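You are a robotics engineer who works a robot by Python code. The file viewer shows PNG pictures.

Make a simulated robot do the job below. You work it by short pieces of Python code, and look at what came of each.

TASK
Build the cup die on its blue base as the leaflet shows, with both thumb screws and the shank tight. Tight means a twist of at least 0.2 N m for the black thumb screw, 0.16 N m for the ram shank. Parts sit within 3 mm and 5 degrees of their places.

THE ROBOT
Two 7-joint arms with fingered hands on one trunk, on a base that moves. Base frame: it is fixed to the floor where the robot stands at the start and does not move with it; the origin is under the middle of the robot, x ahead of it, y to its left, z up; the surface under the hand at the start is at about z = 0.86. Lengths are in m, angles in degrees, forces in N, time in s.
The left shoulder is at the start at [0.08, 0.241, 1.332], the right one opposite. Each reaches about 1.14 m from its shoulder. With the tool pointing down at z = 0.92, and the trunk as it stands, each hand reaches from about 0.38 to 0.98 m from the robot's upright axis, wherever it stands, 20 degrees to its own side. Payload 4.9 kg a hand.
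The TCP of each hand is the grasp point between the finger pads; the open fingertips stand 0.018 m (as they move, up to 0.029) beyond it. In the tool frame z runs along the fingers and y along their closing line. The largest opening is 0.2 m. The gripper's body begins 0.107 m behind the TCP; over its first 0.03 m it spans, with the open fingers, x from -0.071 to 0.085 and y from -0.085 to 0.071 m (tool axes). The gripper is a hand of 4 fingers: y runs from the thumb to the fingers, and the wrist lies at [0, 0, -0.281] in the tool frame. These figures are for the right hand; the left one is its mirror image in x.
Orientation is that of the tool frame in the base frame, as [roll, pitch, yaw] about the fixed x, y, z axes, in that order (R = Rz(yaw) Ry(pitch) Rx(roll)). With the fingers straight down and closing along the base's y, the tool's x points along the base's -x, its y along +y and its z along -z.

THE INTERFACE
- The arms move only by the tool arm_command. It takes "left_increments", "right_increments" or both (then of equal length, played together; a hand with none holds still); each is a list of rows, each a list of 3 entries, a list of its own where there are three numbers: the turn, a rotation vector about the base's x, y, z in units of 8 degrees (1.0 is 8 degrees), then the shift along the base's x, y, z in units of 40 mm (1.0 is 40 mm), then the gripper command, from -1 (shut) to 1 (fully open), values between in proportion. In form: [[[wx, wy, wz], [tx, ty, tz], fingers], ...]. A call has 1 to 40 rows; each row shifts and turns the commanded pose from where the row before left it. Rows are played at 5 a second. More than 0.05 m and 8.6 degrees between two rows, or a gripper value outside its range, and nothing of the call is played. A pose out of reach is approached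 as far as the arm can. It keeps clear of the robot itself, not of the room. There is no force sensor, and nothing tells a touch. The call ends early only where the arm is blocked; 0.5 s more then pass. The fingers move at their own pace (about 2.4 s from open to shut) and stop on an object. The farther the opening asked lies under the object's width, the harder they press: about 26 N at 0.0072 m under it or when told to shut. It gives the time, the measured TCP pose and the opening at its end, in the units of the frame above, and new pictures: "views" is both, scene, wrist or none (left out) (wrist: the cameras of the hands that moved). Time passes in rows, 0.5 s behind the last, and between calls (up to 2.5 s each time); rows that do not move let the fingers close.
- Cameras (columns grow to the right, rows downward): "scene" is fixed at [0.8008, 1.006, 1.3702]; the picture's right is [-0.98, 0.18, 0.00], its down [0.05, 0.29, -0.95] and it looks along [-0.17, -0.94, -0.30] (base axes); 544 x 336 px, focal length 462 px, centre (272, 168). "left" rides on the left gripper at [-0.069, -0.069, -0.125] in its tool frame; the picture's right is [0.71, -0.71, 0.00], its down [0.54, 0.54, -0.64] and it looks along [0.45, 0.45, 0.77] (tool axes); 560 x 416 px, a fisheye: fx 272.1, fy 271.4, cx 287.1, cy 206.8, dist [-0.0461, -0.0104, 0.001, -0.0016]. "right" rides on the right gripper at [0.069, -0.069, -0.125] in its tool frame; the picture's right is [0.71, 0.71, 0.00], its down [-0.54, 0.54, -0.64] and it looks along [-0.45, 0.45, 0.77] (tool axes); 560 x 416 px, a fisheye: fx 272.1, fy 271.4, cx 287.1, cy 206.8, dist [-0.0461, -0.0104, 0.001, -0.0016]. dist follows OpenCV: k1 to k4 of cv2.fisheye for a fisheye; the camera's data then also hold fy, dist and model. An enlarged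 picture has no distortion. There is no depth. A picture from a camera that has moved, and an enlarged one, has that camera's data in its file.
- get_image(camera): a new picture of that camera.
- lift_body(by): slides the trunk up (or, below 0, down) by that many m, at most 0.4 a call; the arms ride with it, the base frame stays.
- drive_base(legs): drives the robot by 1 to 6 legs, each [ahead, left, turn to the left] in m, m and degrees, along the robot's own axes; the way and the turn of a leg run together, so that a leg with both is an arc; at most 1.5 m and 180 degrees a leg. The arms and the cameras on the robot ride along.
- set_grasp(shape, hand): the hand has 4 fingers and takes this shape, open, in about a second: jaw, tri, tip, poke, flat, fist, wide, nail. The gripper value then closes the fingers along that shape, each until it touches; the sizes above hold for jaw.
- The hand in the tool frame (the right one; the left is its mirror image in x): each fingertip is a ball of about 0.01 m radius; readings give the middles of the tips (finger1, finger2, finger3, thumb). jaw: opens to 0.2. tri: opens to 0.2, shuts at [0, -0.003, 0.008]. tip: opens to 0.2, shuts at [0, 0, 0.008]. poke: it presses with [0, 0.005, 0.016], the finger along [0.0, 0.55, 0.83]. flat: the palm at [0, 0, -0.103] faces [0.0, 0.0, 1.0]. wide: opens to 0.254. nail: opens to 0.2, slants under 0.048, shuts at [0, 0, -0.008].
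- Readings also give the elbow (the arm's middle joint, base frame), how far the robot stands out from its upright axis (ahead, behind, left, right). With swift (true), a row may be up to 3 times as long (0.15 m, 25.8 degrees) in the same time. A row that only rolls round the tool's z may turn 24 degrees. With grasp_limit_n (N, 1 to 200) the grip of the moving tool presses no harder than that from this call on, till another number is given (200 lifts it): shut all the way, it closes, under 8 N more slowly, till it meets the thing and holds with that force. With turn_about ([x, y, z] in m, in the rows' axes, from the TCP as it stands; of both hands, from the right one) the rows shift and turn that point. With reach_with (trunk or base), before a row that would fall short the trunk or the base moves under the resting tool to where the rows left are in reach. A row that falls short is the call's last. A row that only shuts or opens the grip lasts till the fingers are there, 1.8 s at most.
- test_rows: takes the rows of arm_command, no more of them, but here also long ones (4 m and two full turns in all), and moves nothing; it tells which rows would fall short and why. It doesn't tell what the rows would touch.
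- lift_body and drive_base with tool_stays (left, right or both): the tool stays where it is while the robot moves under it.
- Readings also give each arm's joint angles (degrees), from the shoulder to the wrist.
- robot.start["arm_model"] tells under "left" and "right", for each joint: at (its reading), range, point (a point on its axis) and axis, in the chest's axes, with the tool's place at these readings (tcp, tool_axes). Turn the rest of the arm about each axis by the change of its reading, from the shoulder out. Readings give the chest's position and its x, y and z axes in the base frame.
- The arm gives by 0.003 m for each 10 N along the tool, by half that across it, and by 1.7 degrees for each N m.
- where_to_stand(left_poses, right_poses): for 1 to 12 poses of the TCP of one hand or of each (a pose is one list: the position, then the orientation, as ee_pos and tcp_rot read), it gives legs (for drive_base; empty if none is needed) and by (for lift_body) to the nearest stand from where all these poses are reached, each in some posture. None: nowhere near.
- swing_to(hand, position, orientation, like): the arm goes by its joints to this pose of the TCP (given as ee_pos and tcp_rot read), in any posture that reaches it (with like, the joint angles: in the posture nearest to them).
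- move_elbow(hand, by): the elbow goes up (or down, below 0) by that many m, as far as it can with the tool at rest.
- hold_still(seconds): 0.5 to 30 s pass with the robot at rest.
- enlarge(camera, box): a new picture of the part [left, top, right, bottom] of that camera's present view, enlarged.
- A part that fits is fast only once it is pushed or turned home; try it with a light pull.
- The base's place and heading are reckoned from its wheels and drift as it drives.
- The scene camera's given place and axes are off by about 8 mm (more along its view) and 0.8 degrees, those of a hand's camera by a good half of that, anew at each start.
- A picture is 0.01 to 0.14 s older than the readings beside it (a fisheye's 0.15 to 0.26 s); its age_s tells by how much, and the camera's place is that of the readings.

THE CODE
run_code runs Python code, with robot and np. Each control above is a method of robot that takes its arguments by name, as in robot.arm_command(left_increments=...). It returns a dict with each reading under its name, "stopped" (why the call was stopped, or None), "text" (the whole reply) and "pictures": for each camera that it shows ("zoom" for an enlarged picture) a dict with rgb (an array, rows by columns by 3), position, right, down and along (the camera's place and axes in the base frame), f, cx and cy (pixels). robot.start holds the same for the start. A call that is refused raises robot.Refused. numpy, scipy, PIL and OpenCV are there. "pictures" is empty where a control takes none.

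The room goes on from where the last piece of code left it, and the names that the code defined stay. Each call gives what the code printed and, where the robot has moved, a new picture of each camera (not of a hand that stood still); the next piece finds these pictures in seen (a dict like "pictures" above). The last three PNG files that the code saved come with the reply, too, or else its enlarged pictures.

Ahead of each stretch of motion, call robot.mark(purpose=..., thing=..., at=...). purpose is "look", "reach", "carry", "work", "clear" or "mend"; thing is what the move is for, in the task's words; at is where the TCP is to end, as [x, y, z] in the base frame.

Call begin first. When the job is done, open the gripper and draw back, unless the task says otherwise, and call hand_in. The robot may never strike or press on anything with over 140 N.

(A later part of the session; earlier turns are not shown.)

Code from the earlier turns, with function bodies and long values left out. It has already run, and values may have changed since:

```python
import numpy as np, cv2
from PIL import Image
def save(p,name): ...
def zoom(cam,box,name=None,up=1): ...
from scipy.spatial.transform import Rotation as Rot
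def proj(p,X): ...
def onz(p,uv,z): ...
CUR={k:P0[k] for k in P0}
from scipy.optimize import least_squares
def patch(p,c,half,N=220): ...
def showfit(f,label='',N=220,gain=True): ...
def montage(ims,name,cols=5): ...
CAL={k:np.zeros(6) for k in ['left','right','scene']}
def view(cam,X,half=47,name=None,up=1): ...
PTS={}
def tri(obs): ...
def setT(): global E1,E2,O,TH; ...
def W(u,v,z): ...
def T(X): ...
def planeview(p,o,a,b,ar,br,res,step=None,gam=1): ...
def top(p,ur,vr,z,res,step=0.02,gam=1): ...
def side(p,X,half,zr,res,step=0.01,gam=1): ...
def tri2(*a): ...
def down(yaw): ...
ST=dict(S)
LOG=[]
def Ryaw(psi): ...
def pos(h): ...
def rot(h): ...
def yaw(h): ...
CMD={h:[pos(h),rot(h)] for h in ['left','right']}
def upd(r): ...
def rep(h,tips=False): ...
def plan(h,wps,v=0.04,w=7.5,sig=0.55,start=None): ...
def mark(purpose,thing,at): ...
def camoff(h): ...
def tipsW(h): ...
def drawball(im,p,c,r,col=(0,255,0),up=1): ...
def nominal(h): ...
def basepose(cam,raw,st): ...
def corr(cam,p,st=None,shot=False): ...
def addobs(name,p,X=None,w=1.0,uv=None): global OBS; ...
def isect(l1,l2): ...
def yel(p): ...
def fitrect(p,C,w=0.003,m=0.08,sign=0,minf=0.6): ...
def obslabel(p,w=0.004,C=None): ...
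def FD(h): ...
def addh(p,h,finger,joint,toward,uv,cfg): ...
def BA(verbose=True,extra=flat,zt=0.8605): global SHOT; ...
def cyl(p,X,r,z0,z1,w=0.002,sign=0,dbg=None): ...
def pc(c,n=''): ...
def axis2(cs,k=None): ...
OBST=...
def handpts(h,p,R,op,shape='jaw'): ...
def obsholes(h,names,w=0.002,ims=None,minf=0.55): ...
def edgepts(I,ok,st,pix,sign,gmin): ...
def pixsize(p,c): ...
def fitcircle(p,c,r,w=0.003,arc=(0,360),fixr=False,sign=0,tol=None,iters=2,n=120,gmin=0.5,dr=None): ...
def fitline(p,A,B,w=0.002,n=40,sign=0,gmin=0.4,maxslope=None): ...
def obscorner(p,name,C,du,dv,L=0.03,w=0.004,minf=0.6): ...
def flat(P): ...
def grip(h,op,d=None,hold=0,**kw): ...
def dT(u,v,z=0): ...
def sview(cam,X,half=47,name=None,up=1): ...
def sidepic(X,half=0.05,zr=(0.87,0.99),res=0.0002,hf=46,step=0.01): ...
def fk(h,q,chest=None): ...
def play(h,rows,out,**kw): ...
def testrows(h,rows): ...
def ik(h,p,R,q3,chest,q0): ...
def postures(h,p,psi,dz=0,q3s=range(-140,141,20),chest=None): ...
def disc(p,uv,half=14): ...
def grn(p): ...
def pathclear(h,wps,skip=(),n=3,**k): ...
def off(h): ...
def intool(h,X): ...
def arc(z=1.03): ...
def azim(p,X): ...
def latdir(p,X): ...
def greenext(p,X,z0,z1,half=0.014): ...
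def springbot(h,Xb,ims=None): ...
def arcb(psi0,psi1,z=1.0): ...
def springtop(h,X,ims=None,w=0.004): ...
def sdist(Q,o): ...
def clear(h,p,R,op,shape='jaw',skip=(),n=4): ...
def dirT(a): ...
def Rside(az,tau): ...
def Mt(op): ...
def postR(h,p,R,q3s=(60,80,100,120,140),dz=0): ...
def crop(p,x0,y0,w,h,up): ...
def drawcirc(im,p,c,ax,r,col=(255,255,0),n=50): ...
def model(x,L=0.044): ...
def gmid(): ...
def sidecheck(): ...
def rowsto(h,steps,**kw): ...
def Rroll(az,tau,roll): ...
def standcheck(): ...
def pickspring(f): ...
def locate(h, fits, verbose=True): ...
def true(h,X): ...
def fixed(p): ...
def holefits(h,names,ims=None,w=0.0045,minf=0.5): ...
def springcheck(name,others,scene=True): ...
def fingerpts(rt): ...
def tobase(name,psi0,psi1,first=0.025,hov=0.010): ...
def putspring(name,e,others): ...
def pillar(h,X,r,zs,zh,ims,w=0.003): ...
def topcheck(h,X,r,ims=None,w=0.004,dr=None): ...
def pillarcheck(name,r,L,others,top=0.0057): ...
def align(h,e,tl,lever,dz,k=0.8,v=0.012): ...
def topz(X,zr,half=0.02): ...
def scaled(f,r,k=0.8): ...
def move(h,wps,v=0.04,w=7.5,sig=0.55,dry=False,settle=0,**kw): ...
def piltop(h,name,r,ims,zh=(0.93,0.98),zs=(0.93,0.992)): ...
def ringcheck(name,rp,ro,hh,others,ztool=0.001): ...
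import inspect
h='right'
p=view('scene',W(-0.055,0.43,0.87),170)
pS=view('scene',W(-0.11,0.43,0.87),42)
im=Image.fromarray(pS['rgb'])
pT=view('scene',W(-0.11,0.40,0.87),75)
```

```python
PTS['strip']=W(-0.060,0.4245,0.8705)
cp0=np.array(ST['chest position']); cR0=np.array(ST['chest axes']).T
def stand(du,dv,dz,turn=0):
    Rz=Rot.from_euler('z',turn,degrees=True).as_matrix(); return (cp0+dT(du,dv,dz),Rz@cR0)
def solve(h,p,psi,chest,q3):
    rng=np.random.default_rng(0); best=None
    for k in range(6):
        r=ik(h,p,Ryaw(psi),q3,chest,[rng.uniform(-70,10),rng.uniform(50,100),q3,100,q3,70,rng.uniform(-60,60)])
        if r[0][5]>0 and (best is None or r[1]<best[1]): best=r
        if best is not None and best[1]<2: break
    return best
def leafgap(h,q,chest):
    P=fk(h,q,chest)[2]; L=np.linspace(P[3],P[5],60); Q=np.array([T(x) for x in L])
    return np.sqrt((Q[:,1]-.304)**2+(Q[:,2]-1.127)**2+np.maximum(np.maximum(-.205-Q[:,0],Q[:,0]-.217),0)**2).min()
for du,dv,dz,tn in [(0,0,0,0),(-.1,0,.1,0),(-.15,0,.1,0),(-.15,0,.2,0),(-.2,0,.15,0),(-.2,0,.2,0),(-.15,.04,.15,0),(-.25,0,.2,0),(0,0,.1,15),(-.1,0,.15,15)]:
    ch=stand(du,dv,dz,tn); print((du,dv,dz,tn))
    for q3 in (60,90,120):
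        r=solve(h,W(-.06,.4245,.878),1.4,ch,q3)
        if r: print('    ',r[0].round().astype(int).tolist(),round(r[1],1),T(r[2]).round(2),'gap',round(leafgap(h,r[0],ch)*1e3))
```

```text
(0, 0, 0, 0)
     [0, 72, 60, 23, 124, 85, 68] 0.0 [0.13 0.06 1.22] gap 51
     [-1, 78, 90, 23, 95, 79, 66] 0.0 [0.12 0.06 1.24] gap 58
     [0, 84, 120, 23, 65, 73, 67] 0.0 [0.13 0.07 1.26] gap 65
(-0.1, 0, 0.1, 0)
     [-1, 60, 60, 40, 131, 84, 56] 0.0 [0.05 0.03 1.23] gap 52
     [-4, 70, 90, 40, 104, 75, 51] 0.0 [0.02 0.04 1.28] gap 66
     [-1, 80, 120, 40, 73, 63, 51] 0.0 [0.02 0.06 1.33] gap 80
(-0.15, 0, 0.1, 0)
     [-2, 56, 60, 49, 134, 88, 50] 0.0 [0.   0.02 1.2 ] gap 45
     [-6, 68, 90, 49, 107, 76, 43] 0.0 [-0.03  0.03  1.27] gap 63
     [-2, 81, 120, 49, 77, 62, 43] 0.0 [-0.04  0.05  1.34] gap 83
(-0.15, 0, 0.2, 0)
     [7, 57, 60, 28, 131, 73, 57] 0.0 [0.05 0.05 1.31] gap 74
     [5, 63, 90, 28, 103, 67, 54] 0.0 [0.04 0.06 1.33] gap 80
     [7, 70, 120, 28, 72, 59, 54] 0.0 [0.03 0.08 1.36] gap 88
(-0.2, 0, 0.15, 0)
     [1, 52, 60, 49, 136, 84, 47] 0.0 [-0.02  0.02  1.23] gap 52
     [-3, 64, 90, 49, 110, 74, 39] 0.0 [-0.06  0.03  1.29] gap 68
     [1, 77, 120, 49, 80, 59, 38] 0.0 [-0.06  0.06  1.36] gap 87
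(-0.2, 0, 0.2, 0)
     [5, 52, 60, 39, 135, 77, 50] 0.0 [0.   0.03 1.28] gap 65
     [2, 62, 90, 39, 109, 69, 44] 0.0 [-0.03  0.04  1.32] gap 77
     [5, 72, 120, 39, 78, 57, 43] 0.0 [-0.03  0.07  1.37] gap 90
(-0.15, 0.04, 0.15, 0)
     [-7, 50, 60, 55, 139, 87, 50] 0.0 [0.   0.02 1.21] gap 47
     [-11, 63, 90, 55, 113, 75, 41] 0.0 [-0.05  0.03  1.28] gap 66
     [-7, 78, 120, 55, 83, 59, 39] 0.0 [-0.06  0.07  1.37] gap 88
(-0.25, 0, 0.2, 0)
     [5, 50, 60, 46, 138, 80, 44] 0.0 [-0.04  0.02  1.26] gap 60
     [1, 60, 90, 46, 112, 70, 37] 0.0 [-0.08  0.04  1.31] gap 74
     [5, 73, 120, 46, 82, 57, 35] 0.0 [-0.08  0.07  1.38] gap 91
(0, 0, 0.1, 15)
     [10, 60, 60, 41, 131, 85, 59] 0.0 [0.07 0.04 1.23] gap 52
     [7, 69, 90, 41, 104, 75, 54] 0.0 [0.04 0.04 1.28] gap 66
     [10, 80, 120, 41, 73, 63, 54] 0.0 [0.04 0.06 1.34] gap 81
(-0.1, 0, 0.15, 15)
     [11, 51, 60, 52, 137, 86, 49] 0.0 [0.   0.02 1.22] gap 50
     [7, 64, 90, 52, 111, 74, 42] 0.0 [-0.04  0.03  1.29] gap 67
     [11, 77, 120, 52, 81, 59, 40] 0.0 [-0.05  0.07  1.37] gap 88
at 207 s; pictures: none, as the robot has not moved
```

```python
def pose6(p,psi): return [float(x) for x in p]+[float(x) for x in Rot.from_matrix(Ryaw(psi)).as_euler('xyz',degrees=True)]
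POS={'strip':(W(-.06,.4245,.878),1.4),'stripUp':(W(-.06,.4245,1.18),1.4),'die':(W(0,0,.94),1.4),'dieUp':(W(0,0,1.08),1.4),'pilRup':(W(.1,0,1.06),-88),'bush1':(W(-.293,.203,.89),-88),'dow':(W(-.295,-.034,.905),-45),'block':(W(.457,.126,.885),18),'pad':(W(.193,-.06,.88),-45),'top':(W(.435,-.022,.88),-178.6),'topUp':(W(.435,-.022,1.05),-178.6),'mid':(W(.25,.02,1.05),-90)}
r=robot.where_to_stand(right_poses=[pose6(*v) for v in POS.values()]); print(r['text'] if isinstance(r,dict) else r)
r=robot.where_to_stand(right_poses=[pose6(*POS['strip'])]); print(r['text'])
for du,dv,dz,tn in [(-.2,0,.2,0),(-.15,0.03,.17,0)]:
    ch=stand(du,dv,dz,tn); print((du,dv,dz,tn))
    for k,(p,ps) in POS.items():
        r=solve(h,p,ps,ch,105)
        if r: print('    ',k,r[0].round().astype(int).tolist(),round(r[1],1),T(r[2]).round(2),'gap',round(leafgap(h,r[0],ch)*1e3))
```

```text
legs: [[0.3, 0.15, 0.0]]
by: 0.3
legs: [[0.15, -0.075, 0.0]]
by: -0.1
(-0.2, 0, 0.2, 0)
     strip [2, 67, 105, 39, 94, 63, 43] 0.0 [-0.03  0.06  1.35] gap 83
     stripUp [-9, 93, 105, 70, 82, 77, 29] 0.0 [-0.13  0.02  1.55] gap 352
     die [-79, 28, 105, 118, 145, 115, 49] 28.9 [ 0.02 -0.35  1.13] gap 270
     dieUp [-70, 52, 105, 138, 126, 109, 22] 0.0 [-0.13 -0.38  1.25] gap 383
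     pilRup [-59, 46, 105, 138, 124, 115, 99] 19.4 [-0.11 -0.31  1.21] gap 349
     bush1 [-35, 66, 105, 62, 105, 67, 145] 0.0 [-0.19 -0.16  1.34] gap 141
     dow [-73, 58, 105, 92, 123, 79, 108] 0.0 [-0.15 -0.41  1.29] gap 355
     block [8, 43, 105, 103, 139, 90, -46] 0.0 [ 0.07 -0.01  1.2 ] gap 253
     pad [-44, 28, 105, 101, 132, 115, 65] 82.6 [ 0.01 -0.23  1.13] gap 137
     top [-20, 7, 105, 105, 164, 115, -172] 36.9 [ 0.18 -0.22  1.09] gap 330
     topUp [4, 41, 105, 135, 134, 115, 133] 4.4 [ 0.05 -0.03  1.19] gap 341
     mid [-30, 45, 105, 136, 125, 115, 73] 18.0 [-0.08 -0.15  1.21] gap 319
(-0.15, 0.03, 0.17, 0)
     strip [-7, 69, 105, 49, 97, 66, 42] 0.0 [-0.04  0.05  1.33] gap 80
     stripUp [-15, 96, 105, 73, 80, 78, 33] 0.0 [-0.11  0.02  1.54] gap 351
     die [-87, 31, 105, 122, 143, 115, 55] 18.6 [ 0.06 -0.36  1.11] gap 293
     dieUp [-72, 69, 105, 139, 115, 97, 21] 0.0 [-0.13 -0.39  1.33] gap 383
     pilRup [-70, 49, 105, 143, 123, 115, 106] 10.3 [-0.06 -0.34  1.2 ] gap 363
     bush1 [-39, 69, 105, 61, 102, 68, 150] 0.0 [-0.15 -0.15  1.34] gap 141
     dow [-73, 65, 105, 90, 116, 76, 112] 0.0 [-0.12 -0.39  1.3 ] gap 355
     block [-14, 25, 105, 113, 155, 105, -28] 0.0 [ 0.13 -0.12  1.09] gap 286
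     pad [-59, 33, 105, 106, 123, 115, 75] 102.2 [ 0.02 -0.26  1.12] gap 147
     top [-2, 29, 105, 111, 137, 115, 153] 54.3 [ 0.14 -0.07  1.11] gap 306
     topUp [0, 48, 105, 142, 123, 115, 127] 13.2 [0.06 0.02 1.2 ] gap 294
     mid [-40, 49, 105, 143, 119, 115, 76] 19.9 [-0.07 -0.17  1.2 ] gap 322
at 207 s; pictures: scene
```

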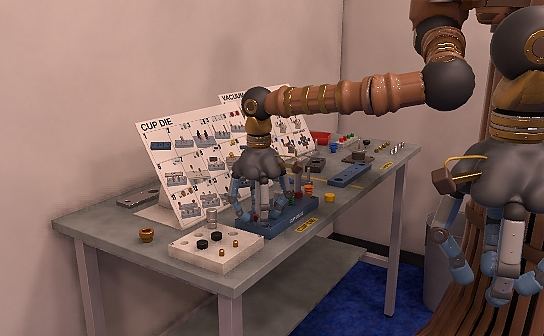

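```python
def best3(p,ps,ch):
    L=[]
    for q3 in (75,90,105,120,135,145):
        r=solve(h,p,ps,ch,q3)
        if r and r[1]<2: L.append((q3,int(r[0][3]),int(r[0][5]),int(r[0][1])))
    return L
for du,dv,dz,tn in [(0,0,0,0),(-.08,0.0,.05,0),(-.1,0,.08,0),(0,0,.05,15),(-.25,0,.05,-20)]:
    ch=stand(du,dv,dz,tn); print((du,dv,dz,tn),'shoulder',T(ch[0]+ch[1]@np.array([.0736,-.2412,0])).round(3))
    for k,(p,ps) in POS.items():
        if k in('stripUp','dow','block'): continue
        L=best3(p,ps,ch); print('    ',k,L[:1],L[-1:], 'gap',round(leafgap(h,solve(h,p,ps,ch,100)[0],ch)*1e3) if k=='strip' else '')
wps=[dict(d=[0,0,0.3]),dict(p=W(-.06,.4245,1.2),psi=1.4),dict(p=W(-.06,.4245,.878))]
move(h,wps,dry=True,v=0.045)
```

```text
(0, 0, 0, 0) shoulder [ 0.404 -0.277  1.333]
     strip [(75, 23, 82, 74)] [(145, 23, 68, 87)] gap 60
     die [(90, 119, 101, 65)] [(135, 119, 38, 120)] gap 
     dieUp [(75, 121, 111, 73)] [(105, 121, 64, 117)] gap 
     pilRup [(90, 134, 88, 92)] [(105, 134, 60, 118)] gap 
     bush1 [] [] gap 
     pad [(120, 143, 77, 84)] [(145, 143, 37, 116)] gap 
     top [] [] gap 
     topUp [] [] gap 
     mid [(90, 145, 91, 88)] [(105, 145, 57, 120)] gap 
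(-0.08, 0.0, 0.05, 0) shoulder [ 0.324 -0.277  1.383]
     strip [(75, 42, 83, 67)] [(145, 42, 57, 90)] gap 65
     die [(90, 127, 114, 45)] [(145, 127, 29, 120)] gap 
     dieUp [(90, 131, 94, 83)] [(105, 131, 66, 109)] gap 
     pilRup [(90, 142, 103, 72)] [(105, 142, 69, 105)] gap 
     bush1 [(75, 51, 86, 66)] [(145, 51, 54, 94)] gap 
     pad [(135, 145, 67, 88)] [(145, 145, 51, 101)] gap 
     top [(135, 142, 62, 92)] [(145, 142, 47, 103)] gap 
     topUp [] [] gap 
     mid [] [] gap 
(-0.1, 0, 0.08, 0) shoulder [ 0.304 -0.277  1.413]
     strip [(75, 43, 81, 65)] [(145, 43, 55, 88)] gap 68
     die [(105, 127, 95, 63)] [(145, 127, 32, 115)] gap 
     dieUp [(90, 133, 101, 73)] [(120, 133, 47, 122)] gap 
     pilRup [(90, 143, 114, 58)] [(120, 143, 49, 118)] gap 
     bush1 [(75, 54, 85, 63)] [(145, 54, 51, 93)] gap 
     pad [(135, 143, 76, 76)] [(145, 143, 57, 93)] gap 
     top [(135, 138, 65, 86)] [(145, 138, 49, 98)] gap 
     topUp [] [] gap 
     mid [] [] gap 
(0, 0, 0.05, 15) shoulder [ 0.343 -0.252  1.383]
     strip [(75, 48, 84, 66)] [(145, 48, 54, 92)] gap 65
     die [(105, 127, 88, 73)] [(145, 127, 29, 120)] gap 
     dieUp [(90, 131, 94, 83)] [(105, 131, 66, 109)] gap 
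     pilRup [(90, 142, 104, 72)] [(105, 142, 69, 105)] gap 
     bush1 [(75, 51, 86, 66)] [(145, 51, 54, 94)] gap 
     pad [(135, 146, 70, 86)] [(145, 146, 53, 100)] gap 
     top [(135, 145, 69, 87)] [(145, 145, 52, 100)] gap 
     topUp [] [] gap 
     mid [] [] gap 
(-0.25, 0, 0.05, -20) shoulder [ 0.222 -0.332  1.383]
     strip [(75, 38, 82, 68)] [(145, 38, 58, 89)] gap 64
     die [(105, 131, 92, 69)] [(145, 131, 30, 120)] gap 
     dieUp [(90, 135, 95, 82)] [(105, 135, 65, 110)] gap 
     pilRup [(90, 142, 103, 72)] [(105, 142, 69, 105)] gap 
     bush1 [(75, 64, 90, 62)] [(145, 64, 48, 99)] gap 
     pad [(135, 142, 63, 91)] [(145, 142, 48, 103)] gap 
     top [(105, 130, 110, 41)] [(145, 130, 36, 109)] gap 
     topUp [(90, 138, 104, 70)] [(120, 138, 46, 123)] gap 
     mid [(90, 142, 107, 68)] [(120, 142, 46, 123)] gap 
28 every row is in reach
at 207 s; pictures: scene
```

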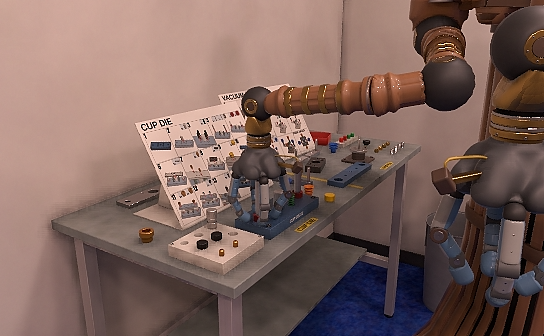

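```python
print(ST['left_elbow'],ST['left_joint angles'],pos('left'))
PL=fk('left',ST['left_joint angles'])[2]; cam=CUR['left']['position']
for du,dv,dz in [(0,0,0),(-.2,-.05,.05),(-.22,-.05,.04)]:
    s=dT(du,dv,dz); print([proj(CUR['scene'],x+s).round().astype(int).tolist() for x in (PL[3],PL[5],pos('left'),cam)],'robot axis',T(np.array([0,0,0.])+s).round(3), 'base leg',s.round(3))
for du,dv,dz,tn in [(-.2,-.05,.05,0),(-.22,-.04,.04,0)]:
    ch=stand(du,dv,dz,tn); print((du,dv,dz,tn),'shoulder',T(ch[0]+ch[1]@np.array([.0736,-.2412,0])).round(3))
    for k,(p,ps) in POS.items():
        L=best3(p,ps,ch); print('    ',k,L[:1],L[-1:], 'gap',[round(leafgap(h,solve(h,p,ps,ch,q)[0],ch)*1e3) for q in (90,110,130)] if k=='strip' else '')
```

```text
[0.0356, 0.6851, 1.2944] [101.1, 84.5, -83.7, 125.8, -91.0, 98.3, -5.8] [0.4269 0.559  1.0693]
[[987, 108], [548, 42], [503, 278], [455, 195]] robot axis [ 0.288 -0.496  0.   ] base leg [0. 0. 0.]
[[1434, 79], [631, -30], [544, 349], [473, 229]] robot axis [ 0.088 -0.546  0.05 ] base leg [0.102 0.179 0.05 ]
[[1476, 102], [630, -15], [539, 374], [464, 256]] robot axis [ 0.068 -0.546  0.04 ] base leg [0.116 0.194 0.04 ]
(-0.2, -0.05, 0.05, 0) shoulder [ 0.204 -0.327  1.383]
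     strip [(75, 44, 83, 67)] [(145, 44, 56, 91)] gap [58, 70, 81]
     stripUp [(75, 55, 101, 88)] [(145, 55, 70, 117)] gap 
     die [(105, 133, 95, 67)] [(145, 133, 30, 120)] gap 
     dieUp [(90, 138, 96, 81)] [(105, 138, 64, 111)] gap 
     pilRup [(90, 144, 105, 71)] [(105, 144, 69, 105)] gap 
     bush1 [(75, 68, 92, 61)] [(145, 68, 47, 100)] gap 
     dow [(75, 100, 108, 46)] [(145, 100, 35, 111)] gap 
     block [(75, 109, 114, 34)] [(145, 109, 32, 110)] gap 
     pad [(135, 143, 64, 90)] [(145, 143, 49, 102)] gap 
     top [(105, 129, 108, 44)] [(145, 129, 35, 109)] gap 
     topUp [(90, 138, 103, 71)] [(120, 138, 46, 123)] gap 
     mid [(90, 142, 107, 67)] [(120, 142, 45, 123)] gap 
(-0.22, -0.04, 0.04, 0) shoulder [ 0.184 -0.317  1.373]
     strip [(75, 51, 86, 66)] [(145, 51, 53, 94)] gap [55, 71, 83]
     stripUp [(75, 60, 102, 88)] [(145, 60, 69, 120)] gap 
     die [(105, 136, 97, 67)] [(145, 136, 30, 122)] gap 
     dieUp [(90, 140, 94, 84)] [(105, 140, 61, 115)] gap 
     pilRup [(90, 146, 102, 74)] [(105, 146, 66, 108)] gap 
     bush1 [(75, 74, 94, 59)] [(145, 74, 45, 103)] gap 
     dow [(75, 105, 111, 44)] [(145, 105, 34, 113)] gap 
     block [(75, 110, 114, 36)] [(145, 110, 32, 111)] gap 
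     pad [(135, 145, 65, 91)] [(145, 145, 49, 103)] gap 
     top [(105, 129, 104, 50)] [(145, 129, 34, 111)] gap 
     topUp [(90, 137, 100, 75)] [(105, 137, 68, 104)] gap 
     mid [(90, 144, 105, 71)] [(105, 144, 69, 104)] gap
at 207 s; pictures: none, as the robot has not moved
```

```python
p0=CMD[h][0].copy()
wps=[dict(d=[0,0,0.012],v=0.015),dict(d=[0,0,0.122],v=0.04),dict(p=W(-0.09,0.03,1.19),psi=1.4,g=0.107,w=8)]
pathclear(h,wps,skip=('col2','base'),n=4)
mark('clear','small red stop collar',W(-0.09,0.03,1.19))
move(h,wps,settle=1); rep(h,True)
ims=[]; F=holefits(h,['lab'],ims); print(len(F))
save(view(h,W(0,0,0.9),120),'z1.png')
```

```text
clear [(13.0, 'pilL', 'f3'), (13.7, 'sBL', 'f3'), (14.3, 'sFL', 'th'), (32.2, 'shank', 'f2')]
t 211.0 right [ 0.6405 -0.0905  1.1918] T [ -88.8   29.5 1191.8] rpy [179.9, 0.0, -178.5] psi 1.5 open 0.1058 cmd-meas [ 1.1  0.5 -1.8] [-0.1 -0.  -0.1]
   q [-65.7, 102.7, 82.2, 104.6, 76.1, 94.2, 48.3] elbow [0.2975, 0.1393, 1.4334] chest z 1.3301
   tips [[63.1, -0.4, 9.2], [0.0, 63.5, 9.2], [-63.1, -0.4, 7.8], [0.4, -62.3, 7.9]]
4
at 211 s; pictures: scene, right, z1.png
```

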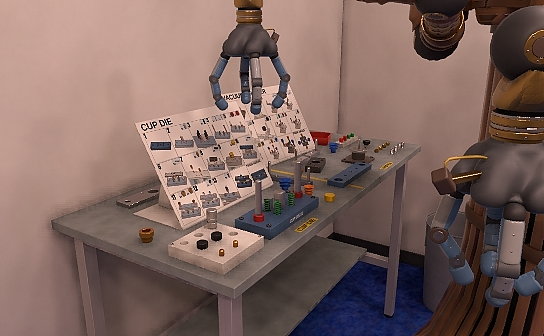

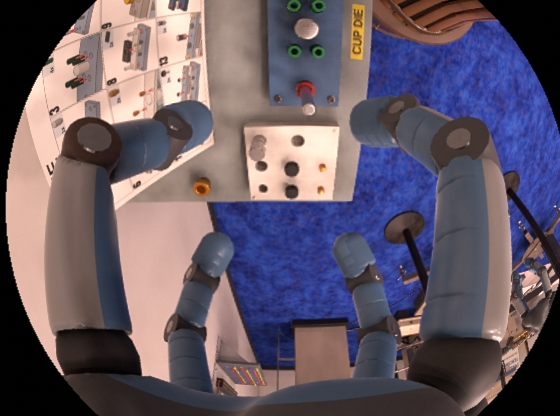

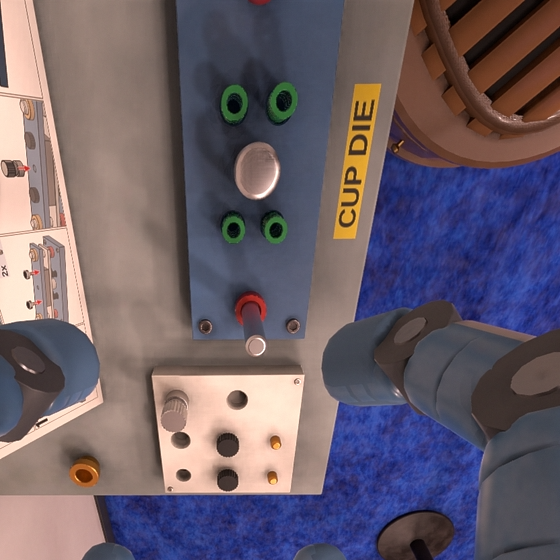

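```python
pc_=corr('right',CUR['right'])
for uv in [(405,227),(512,182),(430,300),(556,262)]:
    X=onz(pc_,np.array(uv,float),0.02); print(uv,X.round(3),T(X).round(3))
p1=zoom('right',[370,140,560,330]); 
r=robot.get_image(camera='left'); CUR['left']=r['pictures']['left']
montage([p1['rgb'],CUR['left']['rgb']],'z1.png')
print(pos('left'),ST['left_elbow'],yaw('left'))
```

```text
(405, 227) [0.828 1.316 0.02 ] [-1.237 -0.805  0.02 ]
(512, 182) [-0.141  1.626  0.02 ] [-0.792 -1.72   0.02 ]
(430, 300) [1.082 2.638 0.02 ] [-2.368 -1.534  0.02 ]
(556, 262) [-1.109  4.503  0.02 ] [-2.206 -4.407  0.02 ]
[0.4269 0.559  1.0694] [0.0356, 0.6851, 1.2944] 59.80000000000001
at 211 s; pictures: z1.png
```

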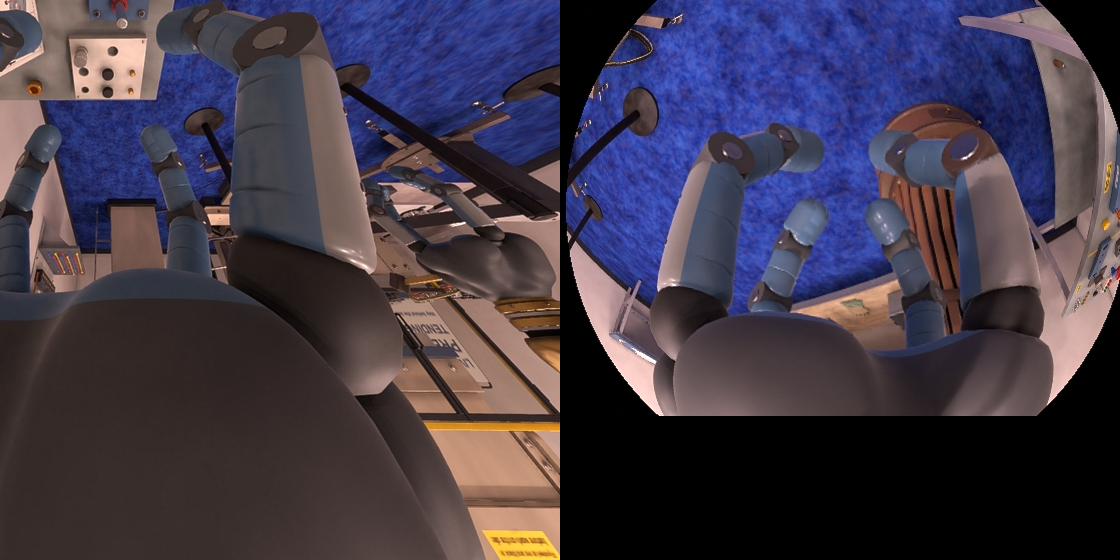

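```python
ims=[]; locate(h,holefits(h,['lab']))
mark('reach','steel stripper plate',W(-0.06,0.4245,0.878))
r=upd(robot.drive_base(legs=[[0.083,0.177,0]])); print([l for l in r['text'].split('\n') if 'robot x' in l or 'stop' in l or 'bump' in l or 'chest' in l])
for hh in ('left','right'): CMD[hh]=[pos(hh)+(np.array([0.0011,0.0005,-0.0018]) if hh=='right' else 0),Ryaw(1.4) if hh=='right' else rot(hh)]
rep(h)
print(CAL)
```

```text
fix T [-0.21 -0.62  0.27] [-0.01  0.02 -0.53] res [0.3 0.3 0.4 0.3]
['robot x, y, heading: [0.0851, 0.1796, 0.2]', 'chest position: [0.085, 0.1828, 1.3309]', 'chest axes: [[1.0, 0.0023, -0.0032], [-0.0023, 1.0, -0.0038], [0.0032, 0.0038, 1.0]]']
t 213.4 right [0.7225 0.0897 1.1926] T [-275.8  -35.5 1192.6] rpy [179.9, 0.0, -178.5] psi 1.5 open 0.1059 cmd-meas [ 1.1  0.5 -1.8] [-0.1 -0.  -0.1]
   q [-65.8, 102.7, 82.2, 104.6, 76.1, 94.2, 48.4] elbow [0.377, 0.3165, 1.4346] chest z 1.3309
{'left': array([-0.00010883,  0.00228288, -0.00669024, -0.00328207, -0.00213765,
        0.00040643]), 'right': array([ 0.00391194, -0.003301  ,  0.00939464,  0.00881626, -0.00469564,
       -0.00455716]), 'scene': array([-0.00028848, -0.00236923, -0.00400457, -0.00413654,  0.01126615,
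        0.00247781])}
at 213 s; pictures: scene, right, left, 786_zoom.png
```

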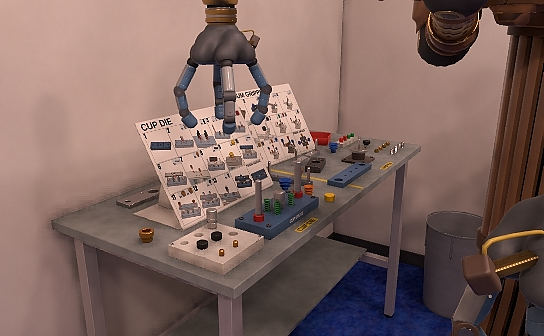

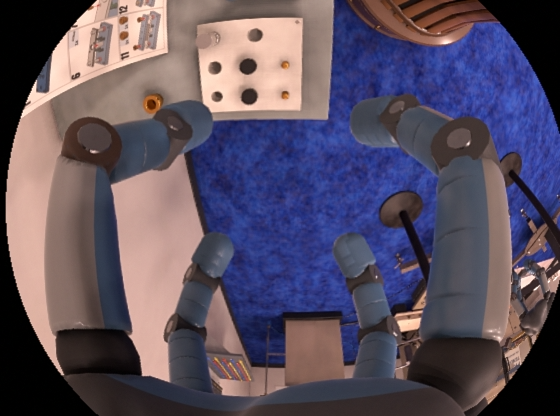

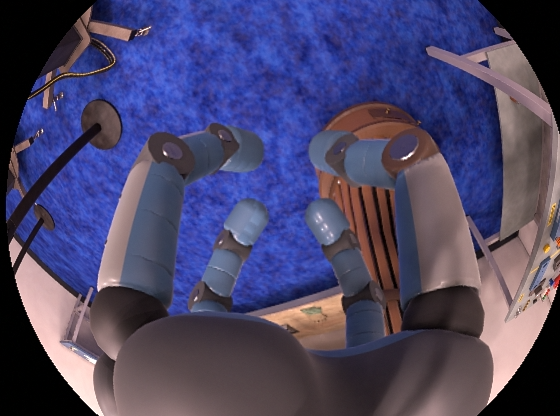

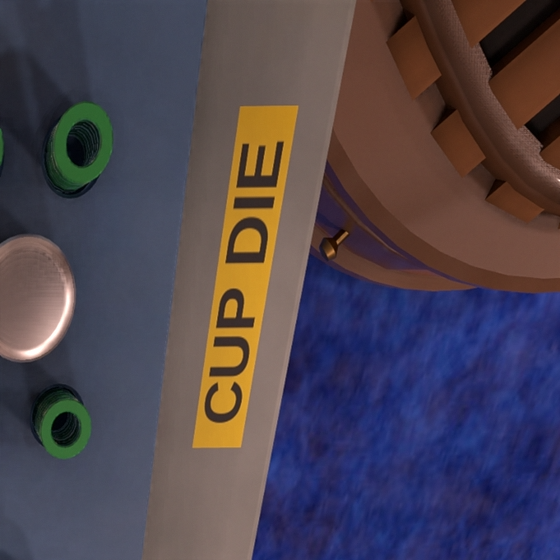

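```python
pt=view(h,W(-0.245,0.02,0.888),75); save(pt,'z1.png')
C=[PTS[k] for k in ('trFL','trFR','trBR','trBL')]
Q,fr=fitrect(pt,C,0.006,m=0.15,minf=0.5); print(fr)
for q,c in zip(Q,C):
    if q is not None: print((T(c)*1e3).round(1),((T(q)-T(c))*1e3).round(2))
save(top(pt,(-0.35,-0.14),(-0.08,0.12),0.8885,0.00025,0.02),'z2.png')
```

```text
[1.0, 1.0, 0.82, 1.0]
[-323.8  -58.9  888.5] [-2.43 -0.43  0.  ]
[-167.3  -59.6  888.4] [-3.09  0.22  0.  ]
[-167.8  100.6  888.5] [-2.34 -0.31 -0.  ]
[-322.5   99.8  888.4] [-3.47  0.92 -0.  ]
at 213 s; pictures: z1.png, z2.png
```

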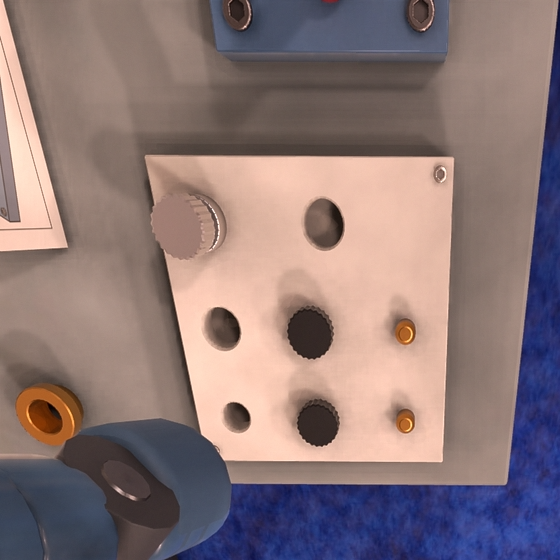

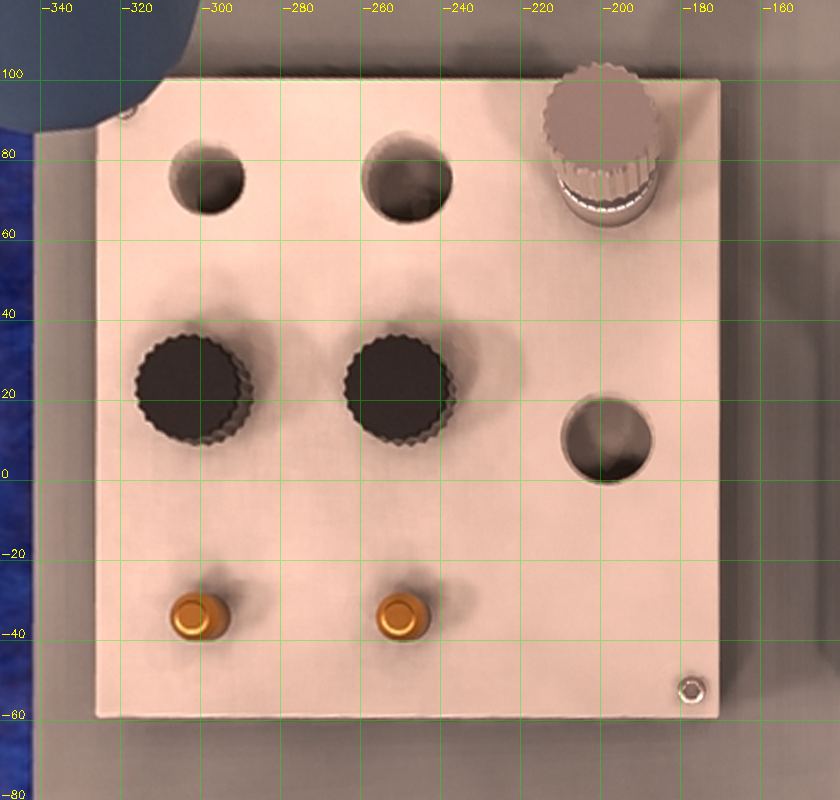

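```python
ODO=dT(0.0028,-0.0001)
def upd(r):
    d={k:v for k,v in r.items() if k not in('pictures','text')}
    for k in ('left_ee_pos','right_ee_pos','left_elbow','right_elbow','chest position'):
        if k in d: d[k]=[round(float(x),4) for x in np.array(d[k])+ODO]
    ST.update(d)
    for k,v in r['pictures'].items(): CUR[k]=v
    LOG.append(d)
    if r.get('stopped'): print('STOPPED',r['stopped'])
    return r
def mark(purpose,thing,at): robot.mark(purpose=purpose,thing=thing,at=[round(float(a),4) for a in np.array(at)-ODO])
for k in ('left_ee_pos','right_ee_pos','left_elbow','right_elbow','chest position'): ST[k]=[round(float(x),4) for x in np.array(ST[k])+ODO]
for hh in ('left','right'): CMD[hh][0]=CMD[hh][0]+ODO
ims=[]
for nm,u,v,z,r_ in [('dowA',-.295,-.034,.902,.006),('dowB',-.245,-.034,.902,.006),('scrA',-.295,.021,.906,.013),('scrB',-.245,.021,.906,.013),('shank',-.195,.075,.9365,.0125),('bush1',-.293,.203,.887,.018)]:
    X=W(u,v,z); p=view(h,X,20); f=fitcircle(p,X,r_,0.005,dr=0.0022,tol=0.0004)
    if f: print(nm,(T(f['c'])*1e3).round(1),round(f['r']*2e3,1),round(f['frac'],2)); ims.append(showfit(f,nm,220))
montage(ims,'z1.png')
S=PTS['strip']
wps=[dict(p=W(-0.2,0.15,1.2)),dict(p=np.r_[S[:2]+[0.002,0.0005],1.19])]
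pathclear(h,wps); move(h,wps,dry=True)
```

```text
dowA [-295.4  -34.3  902. ] 7.4 1.0
dowB [-245.4  -34.3  902. ] 7.4 0.99
scrA [-295.1   20.7  906. ] 25.2 1.0
scrB [-245.1   20.6  906. ] 25.2 1.0
shank [-195.3   75.9  936.5] 24.2 0.81
bush1 [-296.1  200.4  887. ] 35.7 0.99
clear [(49.4, 'leaflet', 'f2'), (197.0, 'pilL', 'f1'), (238.4, 'shank', 'th')]
15 every row is in reach
at 213 s; pictures: scene, z1.png
```

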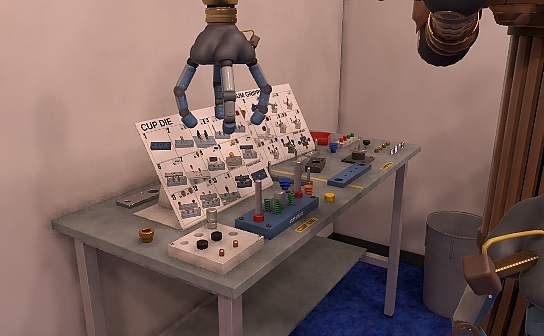

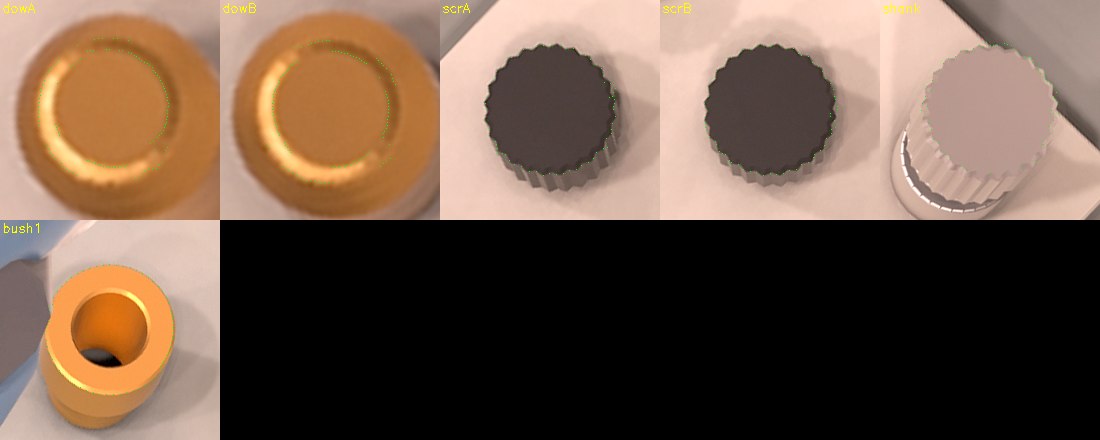

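```python
PTS.update(dowA=W(-.2953,-.0343,.902),dowB=W(-.2453,-.0343,.902),scrA=W(-.2951,.0207,.906),scrB=W(-.2451,.0206,.906),shank=W(-.1953,.0759,.9365),bush1=W(-.2961,.2004,.887))
OBST['bush1']=('c',-.2961,.2004,.018,.887)
wps=[dict(p=np.r_[S[:2]+[0.002,0.0005],1.19]),dict(d=[0,0,-0.03],v=0.025)]
pathclear(h,wps)
move(h,wps,settle=1); rep(h)
ch=(np.array(ST['chest position']),np.array(ST['chest axes']).T)
for q in (80,90,110,130):
    r=solve(h,W(-.06,.4245,.878),1.4,ch,q); print(q,r[0].round().astype(int),T(r[2]).round(3),round(leafgap(h,r[0],ch)*1e3))
save(view(h,S,150),'z1.png')
```

```text
clear [(46.9, 'leaflet', 'th'), (189.1, 'pilL', 'f1'), (235.7, 'shank', 'th')]
t 216.9 right [ 0.9078 -0.3848  1.1633] T [ -60.3  426.1 1163.3] rpy [179.9, 0.0, -178.5] psi 1.5 open 0.1059 cmd-meas [ 0.7  1.4 -3.3] [-0.1 -0.  -0.1]
   q [0.0, 100.5, 93.8, 48.8, 80.0, 94.1, 39.8] elbow [0.5985, -0.1067, 1.4077] chest z 1.3303
80 [  3  73  80  43 109  85  44] [-0.029  0.014  1.211] 47
90 [ 2 77 90 43 99 81 43] [-0.034  0.017  1.232] 52
110 [  4  85 110  43  79  73  43] [-0.033  0.027  1.275] 64
130 [  7  91 130  43  58  65  46] [-0.017  0.042  1.313] 75
at 217 s; pictures: scene, right, z1.png
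```

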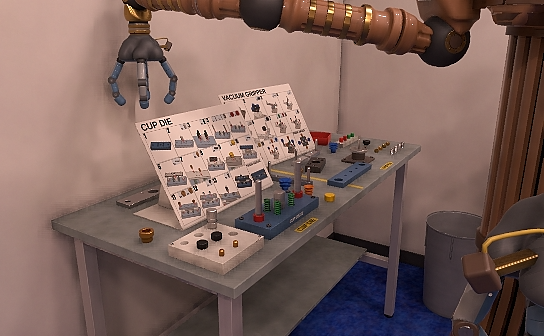

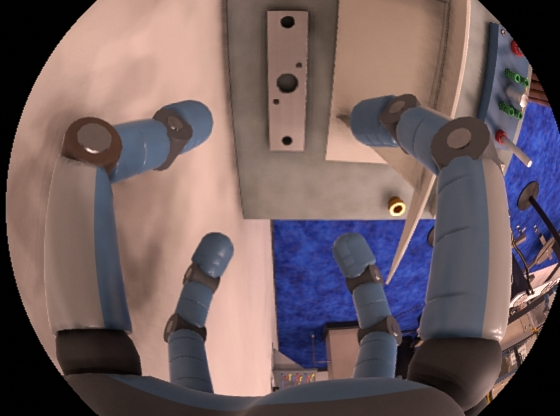

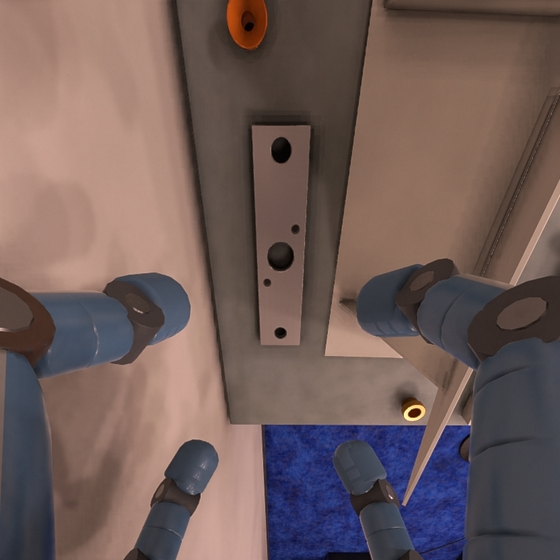

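```python
pp=view(h,S,80); save(top(pp,(-0.2,0.08),(0.37,0.48),0.8705,0.00025,0.02),'z1.png')
ims=[]; HS={}
for nm,u,v,r_ in [('L',-.16,.4245,.0085),('C',-.06,.4245,.016),('R',.04,.4245,.0105),('dL',-.09,.4415,.0045),('dR',-.03,.4075,.0045)]:
    X=W(u,v,0.8705); p=view(h,X,20); f=fitcircle(p,X,r_,0.006,dr=0.002)
    if f: print(nm,(T(f['c'])*1e3).round(1),round(f['r']*2e3,1),round(f['frac'],2)); ims.append(showfit(f,nm,220)); HS[nm]=f['c']
montage(ims,'z2.png')
pc_=corr('right',CUR['right'])
print('wall/table edge',[T(onz(pc_,np.array(uv,float),0.8605)).round(3) for uv in [(230,50),(241,217)]])
pw=view(h,S,150); print('cup',T(onz(pw,np.array([247.,20]),0.89)).round(3))
# leaflet top-left corner in both cameras
pa=view(h,W(-.205,.304,1.127),40); pb=view('scene',W(-.205,.304,1.127),30)
print(proj(pa,W(-.205,.304,1.127)),proj(pb,W(-.205,.304,1.127)))
montage([pa['rgb'],pb['rgb']],'z3.png')
```

```text
L [-161.8  423.8  870.5] 16.7 0.99
C [-62.1 423.6 870.5] 32.6 1.0
R [ 37.4 423.4 870.5] 20.5 1.0
dL [-92.3 440.6 870.5] 10.4 0.99
dR [-32.4 406.6 870.5] 10.4 1.0
wall/table edge [array([-0.005,  0.51 ,  0.86 ]), array([-0.34,  0.52,  0.86])]
cup [0.117 0.451 0.89 ]
[242.08014998 245.18190359] [268.03261027 171.65079885]
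at 217 s; pictures: z1.png, z2.png, z3.png
```

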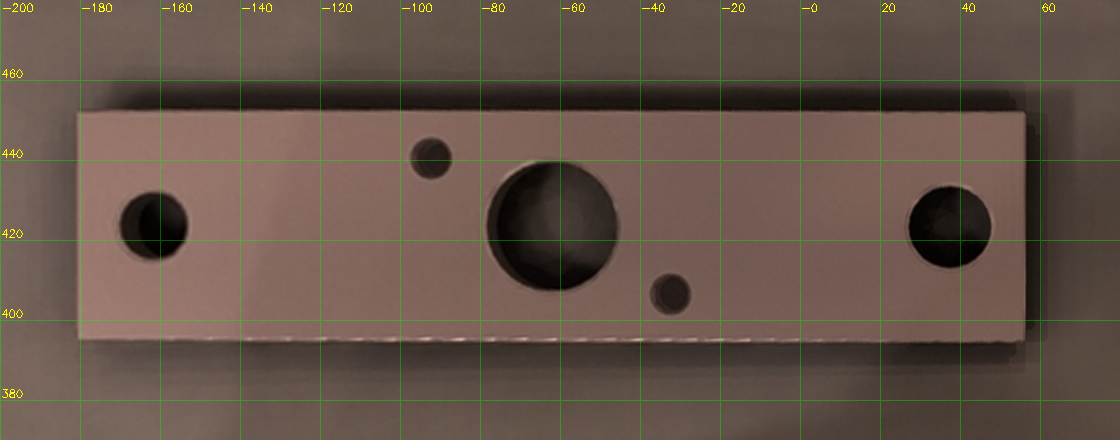

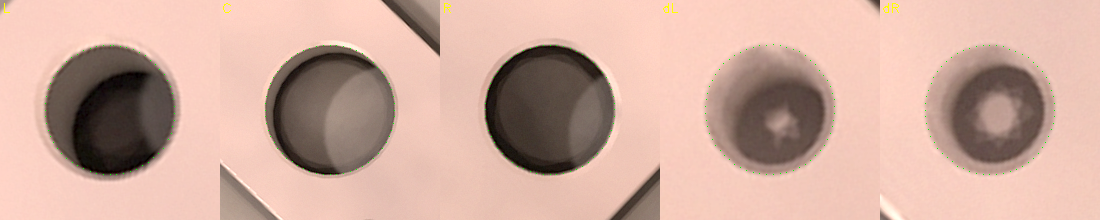

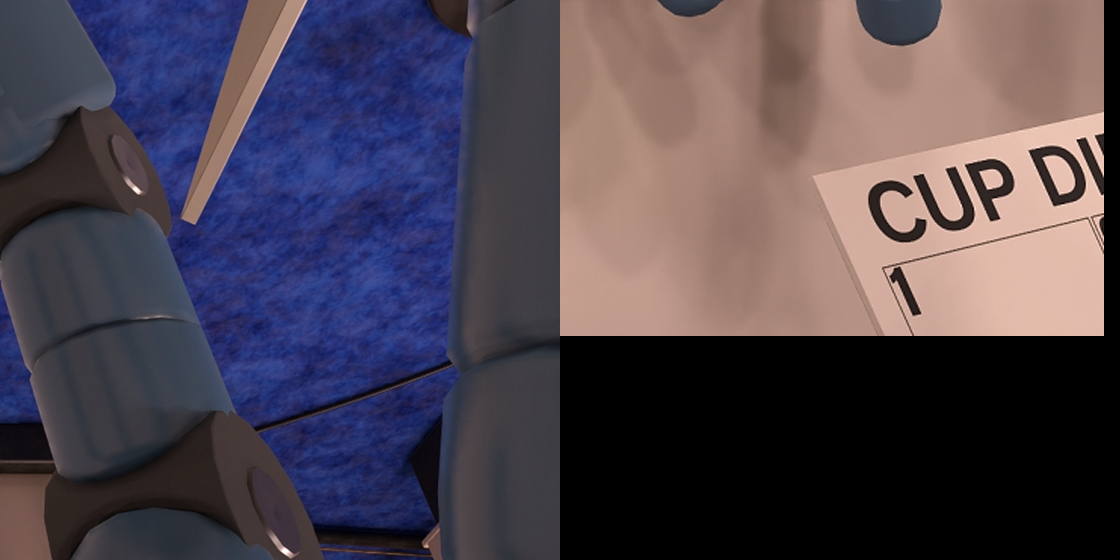

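```python
X,e=tri2((pa,np.array([195.,223])),(pb,np.array([257.,175]))); print(T(X),e)
pc_=corr('right',CUR['right'])
pw=view(h,W(-0.03,.304,1.127),100); save(top(pw,(-0.24,0.1),(0.24,0.36),X[2],0.0004,0.02),'z1.png')
```

```text
[-0.20101111  0.31364924  1.12429808] [0.23, 0.23]
at 217 s; pictures: z1.png
```

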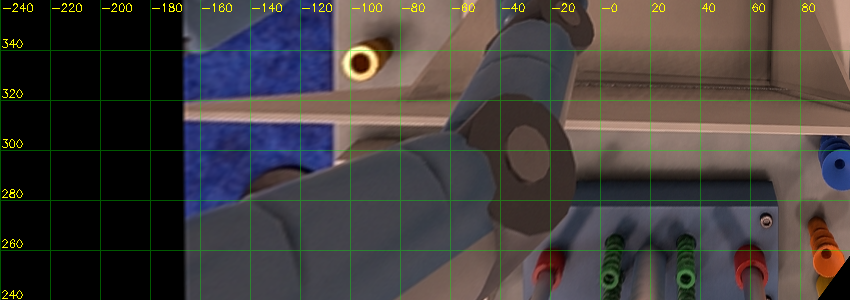

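```python
PTS['strip']=S=W(-.0621,.4236,.8705)
OBST['cupback']=('c',.117,.451,.02,.90)
def leafgap(h,q,chest):
    P=fk(h,q,chest)[2]; L=np.linspace(P[3],P[5],60); Q=np.array([T(x) for x in L])
    return np.sqrt((Q[:,1]-.311)**2+(Q[:,2]-1.125)**2+np.maximum(np.maximum(-.205-Q[:,0],Q[:,0]-.217),0)**2).min()
r=upd(robot.move_elbow(hand=h,by=0.09)); rep(h)
CMD[h]=[pos(h)+[0.001,0.001,-0.0025],Ryaw(1.4)]
d=np.r_[S[:2],0.96]-pos(h)
move(h,[dict(d=d,v=0.035)],settle=1); rep(h,True)
ch=(np.array(ST['chest position']),np.array(ST['chest axes']).T)
print('gap now',leafgap(h,ST['right_joint angles'],ch)); r=solve(h,W(-.062,.4236,.877),1.4,ch,ST['right_joint angles'][2]); print('gap at grasp',leafgap(h,r[0],ch))
save(view('scene',W(-0.03,0.33,1.12),110),'z1.png')
```

```text
t 218.7 right [ 0.9076 -0.3849  1.1632] T [ -60.1  426.  1163.2] rpy [179.9, 0.1, -178.5] psi 1.5 open 0.1059 cmd-meas [ 0.9  1.5 -3.2] [-0.1  0.1 -0.1]
   q [6.8, 115.2, 133.8, 48.9, 42.0, 78.8, 48.2] elbow [0.5696, -0.143, 1.497] chest z 1.331
t 220.7 right [ 0.9058 -0.3814  0.9562] T [-61.4 422.3 956.2] rpy [179.9, -0.1, -178.6] psi 1.4 open 0.1059 cmd-meas [2.5 0.6 1.3] [-0.1 -0.1  0. ]
   q [3.1, 97.3, 123.6, 51.1, 62.1, 69.6, 41.7] elbow [0.6038, -0.1216, 1.3671] chest z 1.331
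   tips [[63.1, -0.4, 9.2], [0.0, 63.5, 9.2], [-63.1, -0.4, 7.8], [0.4, -62.3, 7.9]]
gap now 0.14320377844800683
gap at grasp 0.06970339685136896
at 221 s; pictures: scene, right, z1.png
```

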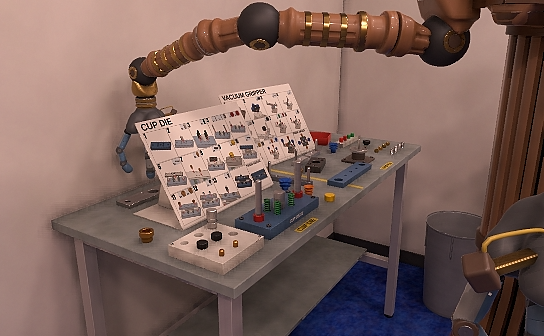

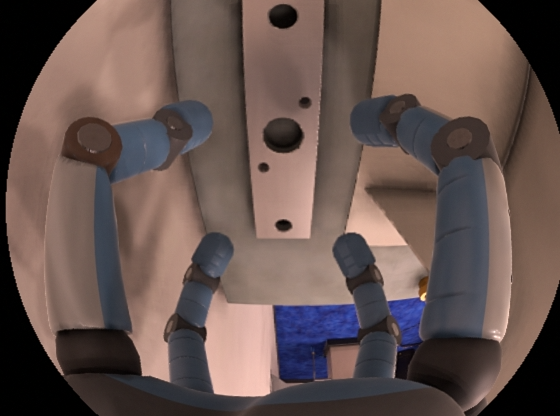

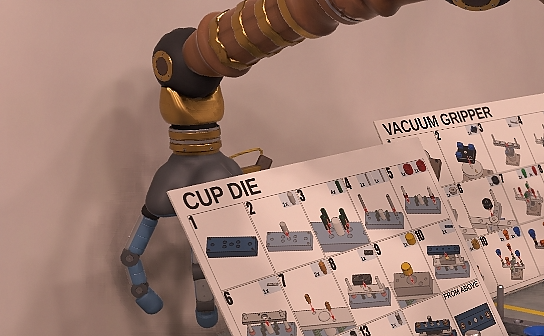

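```python
STRIP={'L':(-.1,0,.00835),'C':(0,0,.0163),'R':(.1,0,.01025),'dL':(-.03,.017,.0052),'dR':(.03,-.017,.0052)}
RT=np.array([E1,E2,[0,0,1.]]).T
def partpose(h,model,c,Q=None,ims=None,w=0.004,minf=0.45,sig=(0.02,0.02,0.02,3,3,5),verbose=True,fix=False,iters=1):
    # c: centre of the top face, Q: part axes (columns) in the base frame
    Q=RT.copy() if Q is None else Q; c=np.array(c,float); pics={}
    for it in range(iters):
        F=[]
        for k,(a,b,r_) in model.items():
            X=c+Q@[a,b,0]; uv=proj(corr(h,CUR[h]),X)
            if not(4<uv[0]<556 and 4<uv[1]<412): continue
            if k not in pics:
                pics[k]=view(h,X,max(18,1.7*r_/np.linalg.norm(X-CUR[h]['position'])*272))
                if fix: pics[k]=fixed(pics[k])
            p=pics[k]; f=fitcircle(p,X,r_,w if it==0 else 0.0015,dr=max(0.0004,0.035*r_))
            if f is None: continue
            if ims is not None and it==iters-1: ims.append(showfit(f,'%s %.2f'%(k,f['frac']),200))
            if f['frac']>minf: F.append((k,p['position'],(f['c']-p['position'])/np.linalg.norm(f['c']-p['position']),np.array([a,b,0]),f))
        def res(x):
            R=Rot.from_rotvec(RT@x[3:]).as_matrix()@Q; o=[]
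            for k,P,d,m,f in F: v=c+RT@x[:3]+R@m-P; o+=list((v-d*(v@d))/(0.0001 if f['frac']>0.7 else 0.00025))
            return np.r_[o,x[:3]/np.array(sig[:3]),x[3:]/np.radians(sig[3:])]
        s=least_squares(res,np.zeros(6),x_scale=1e-3,loss='soft_l1',f_scale=2); x=s.x
        c=c+RT@x[:3]; Q=Rot.from_rotvec(RT@x[3:]).as_matrix()@Q
    if verbose:
        print('centre T',(T(c)*1e3).round(2),'rot about u,v,z',np.degrees(Rot.from_matrix(RT.T@Q).as_rotvec()).round(2),'from TCP (T axes)',(RT.T@(c-pos(h))*1e3).round(2))
        print('   ',[(k,round(f['r']*2e3,2),round(f['frac'],2),round(float(e),1)) for (k,_,_,_,f),e in zip(F,np.linalg.norm(s.fun[:-6].reshape(-1,3),axis=1))])
    return c,Q
ims=[]; c,Q=partpose(h,STRIP,S,ims=ims,sig=(0.02,0.02,0.02,0.3,0.3,5),iters=2); montage(ims,'z1.png')
```

```text
centre T [-60.5  422.76 868.64] rot about u,v,z [ 0.42 -0.25 -0.2 ] from TCP (T axes) [  0.89   0.49 -87.56]
    [('L', np.float64(16.85), 1.0, 0.3), ('C', np.float64(32.71), 1.0, 2.7), ('R', np.float64(20.67), 1.0, 0.1), ('dL', np.float64(10.52), 0.97, 1.9), ('dR', np.float64(10.52), 0.78, 0.7)]
at 221 s; pictures: z1.png
```

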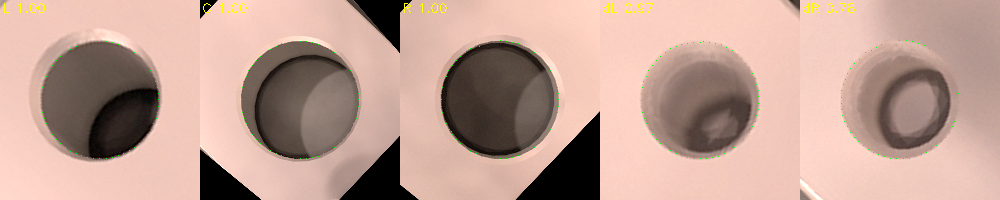

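```python
d=np.r_[c[:2],0.8785]-pos(h)
move(h,[dict(d=d+[0,0,0.012],v=0.025),dict(d=[0,0,-0.012],v=0.008)],sig=0.45,settle=1); rep(h,True)
ch=(np.array(ST['chest position']),np.array(ST['chest axes']).T); print('gap now',leafgap(h,ST['right_joint angles'],ch))
ims=[]; c,Q=partpose(h,STRIP,c,ims=ims,sig=(0.02,0.02,0.02,0.3,0.3,5),iters=2)
pS=view('scene',W(-0.10,0.44,0.88),40); im=Image.fromarray(pS['rgb']); im.resize((im.width*2,im.height*2),Image.LANCZOS).save('z1.png')
save(view('scene',W(-0.03,0.33,1.14),70),'z2.png')
```

```text
t 223.0 right [ 0.9065 -0.3805  0.8811] T [-62.5 422.2 881.1] rpy [179.9, 0.1, -178.5] psi 1.5 open 0.1059 cmd-meas [ 1.5 -1.3 -1.3] [-0.1  0.1 -0.1]
   q [4.9, 90.6, 124.7, 46.0, 64.3, 66.2, 43.4] elbow [0.6037, -0.1356, 1.3128] chest z 1.331
   tips [[63.1, -0.4, 9.2], [0.0, 63.5, 9.2], [-63.1, -0.4, 7.8], [0.4, -62.3, 7.9]]
gap now 0.07478702930888216
centre T [-61.59 422.99 872.17] rot about u,v,z [ 1.02 -0.08 -0.07] from TCP (T axes) [ 0.93  0.84 -8.93]
    [('L', np.float64(16.87), 0.78, 0.6), ('C', np.float64(32.87), 1.0, 2.7), ('R', np.float64(20.85), 0.73, 0.1), ('dL', np.float64(10.58), 0.94, 2.8), ('dR', np.float64(10.67), 0.63, 1.4)]
at 223 s; pictures: scene, right, z1.png, z2.png
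```

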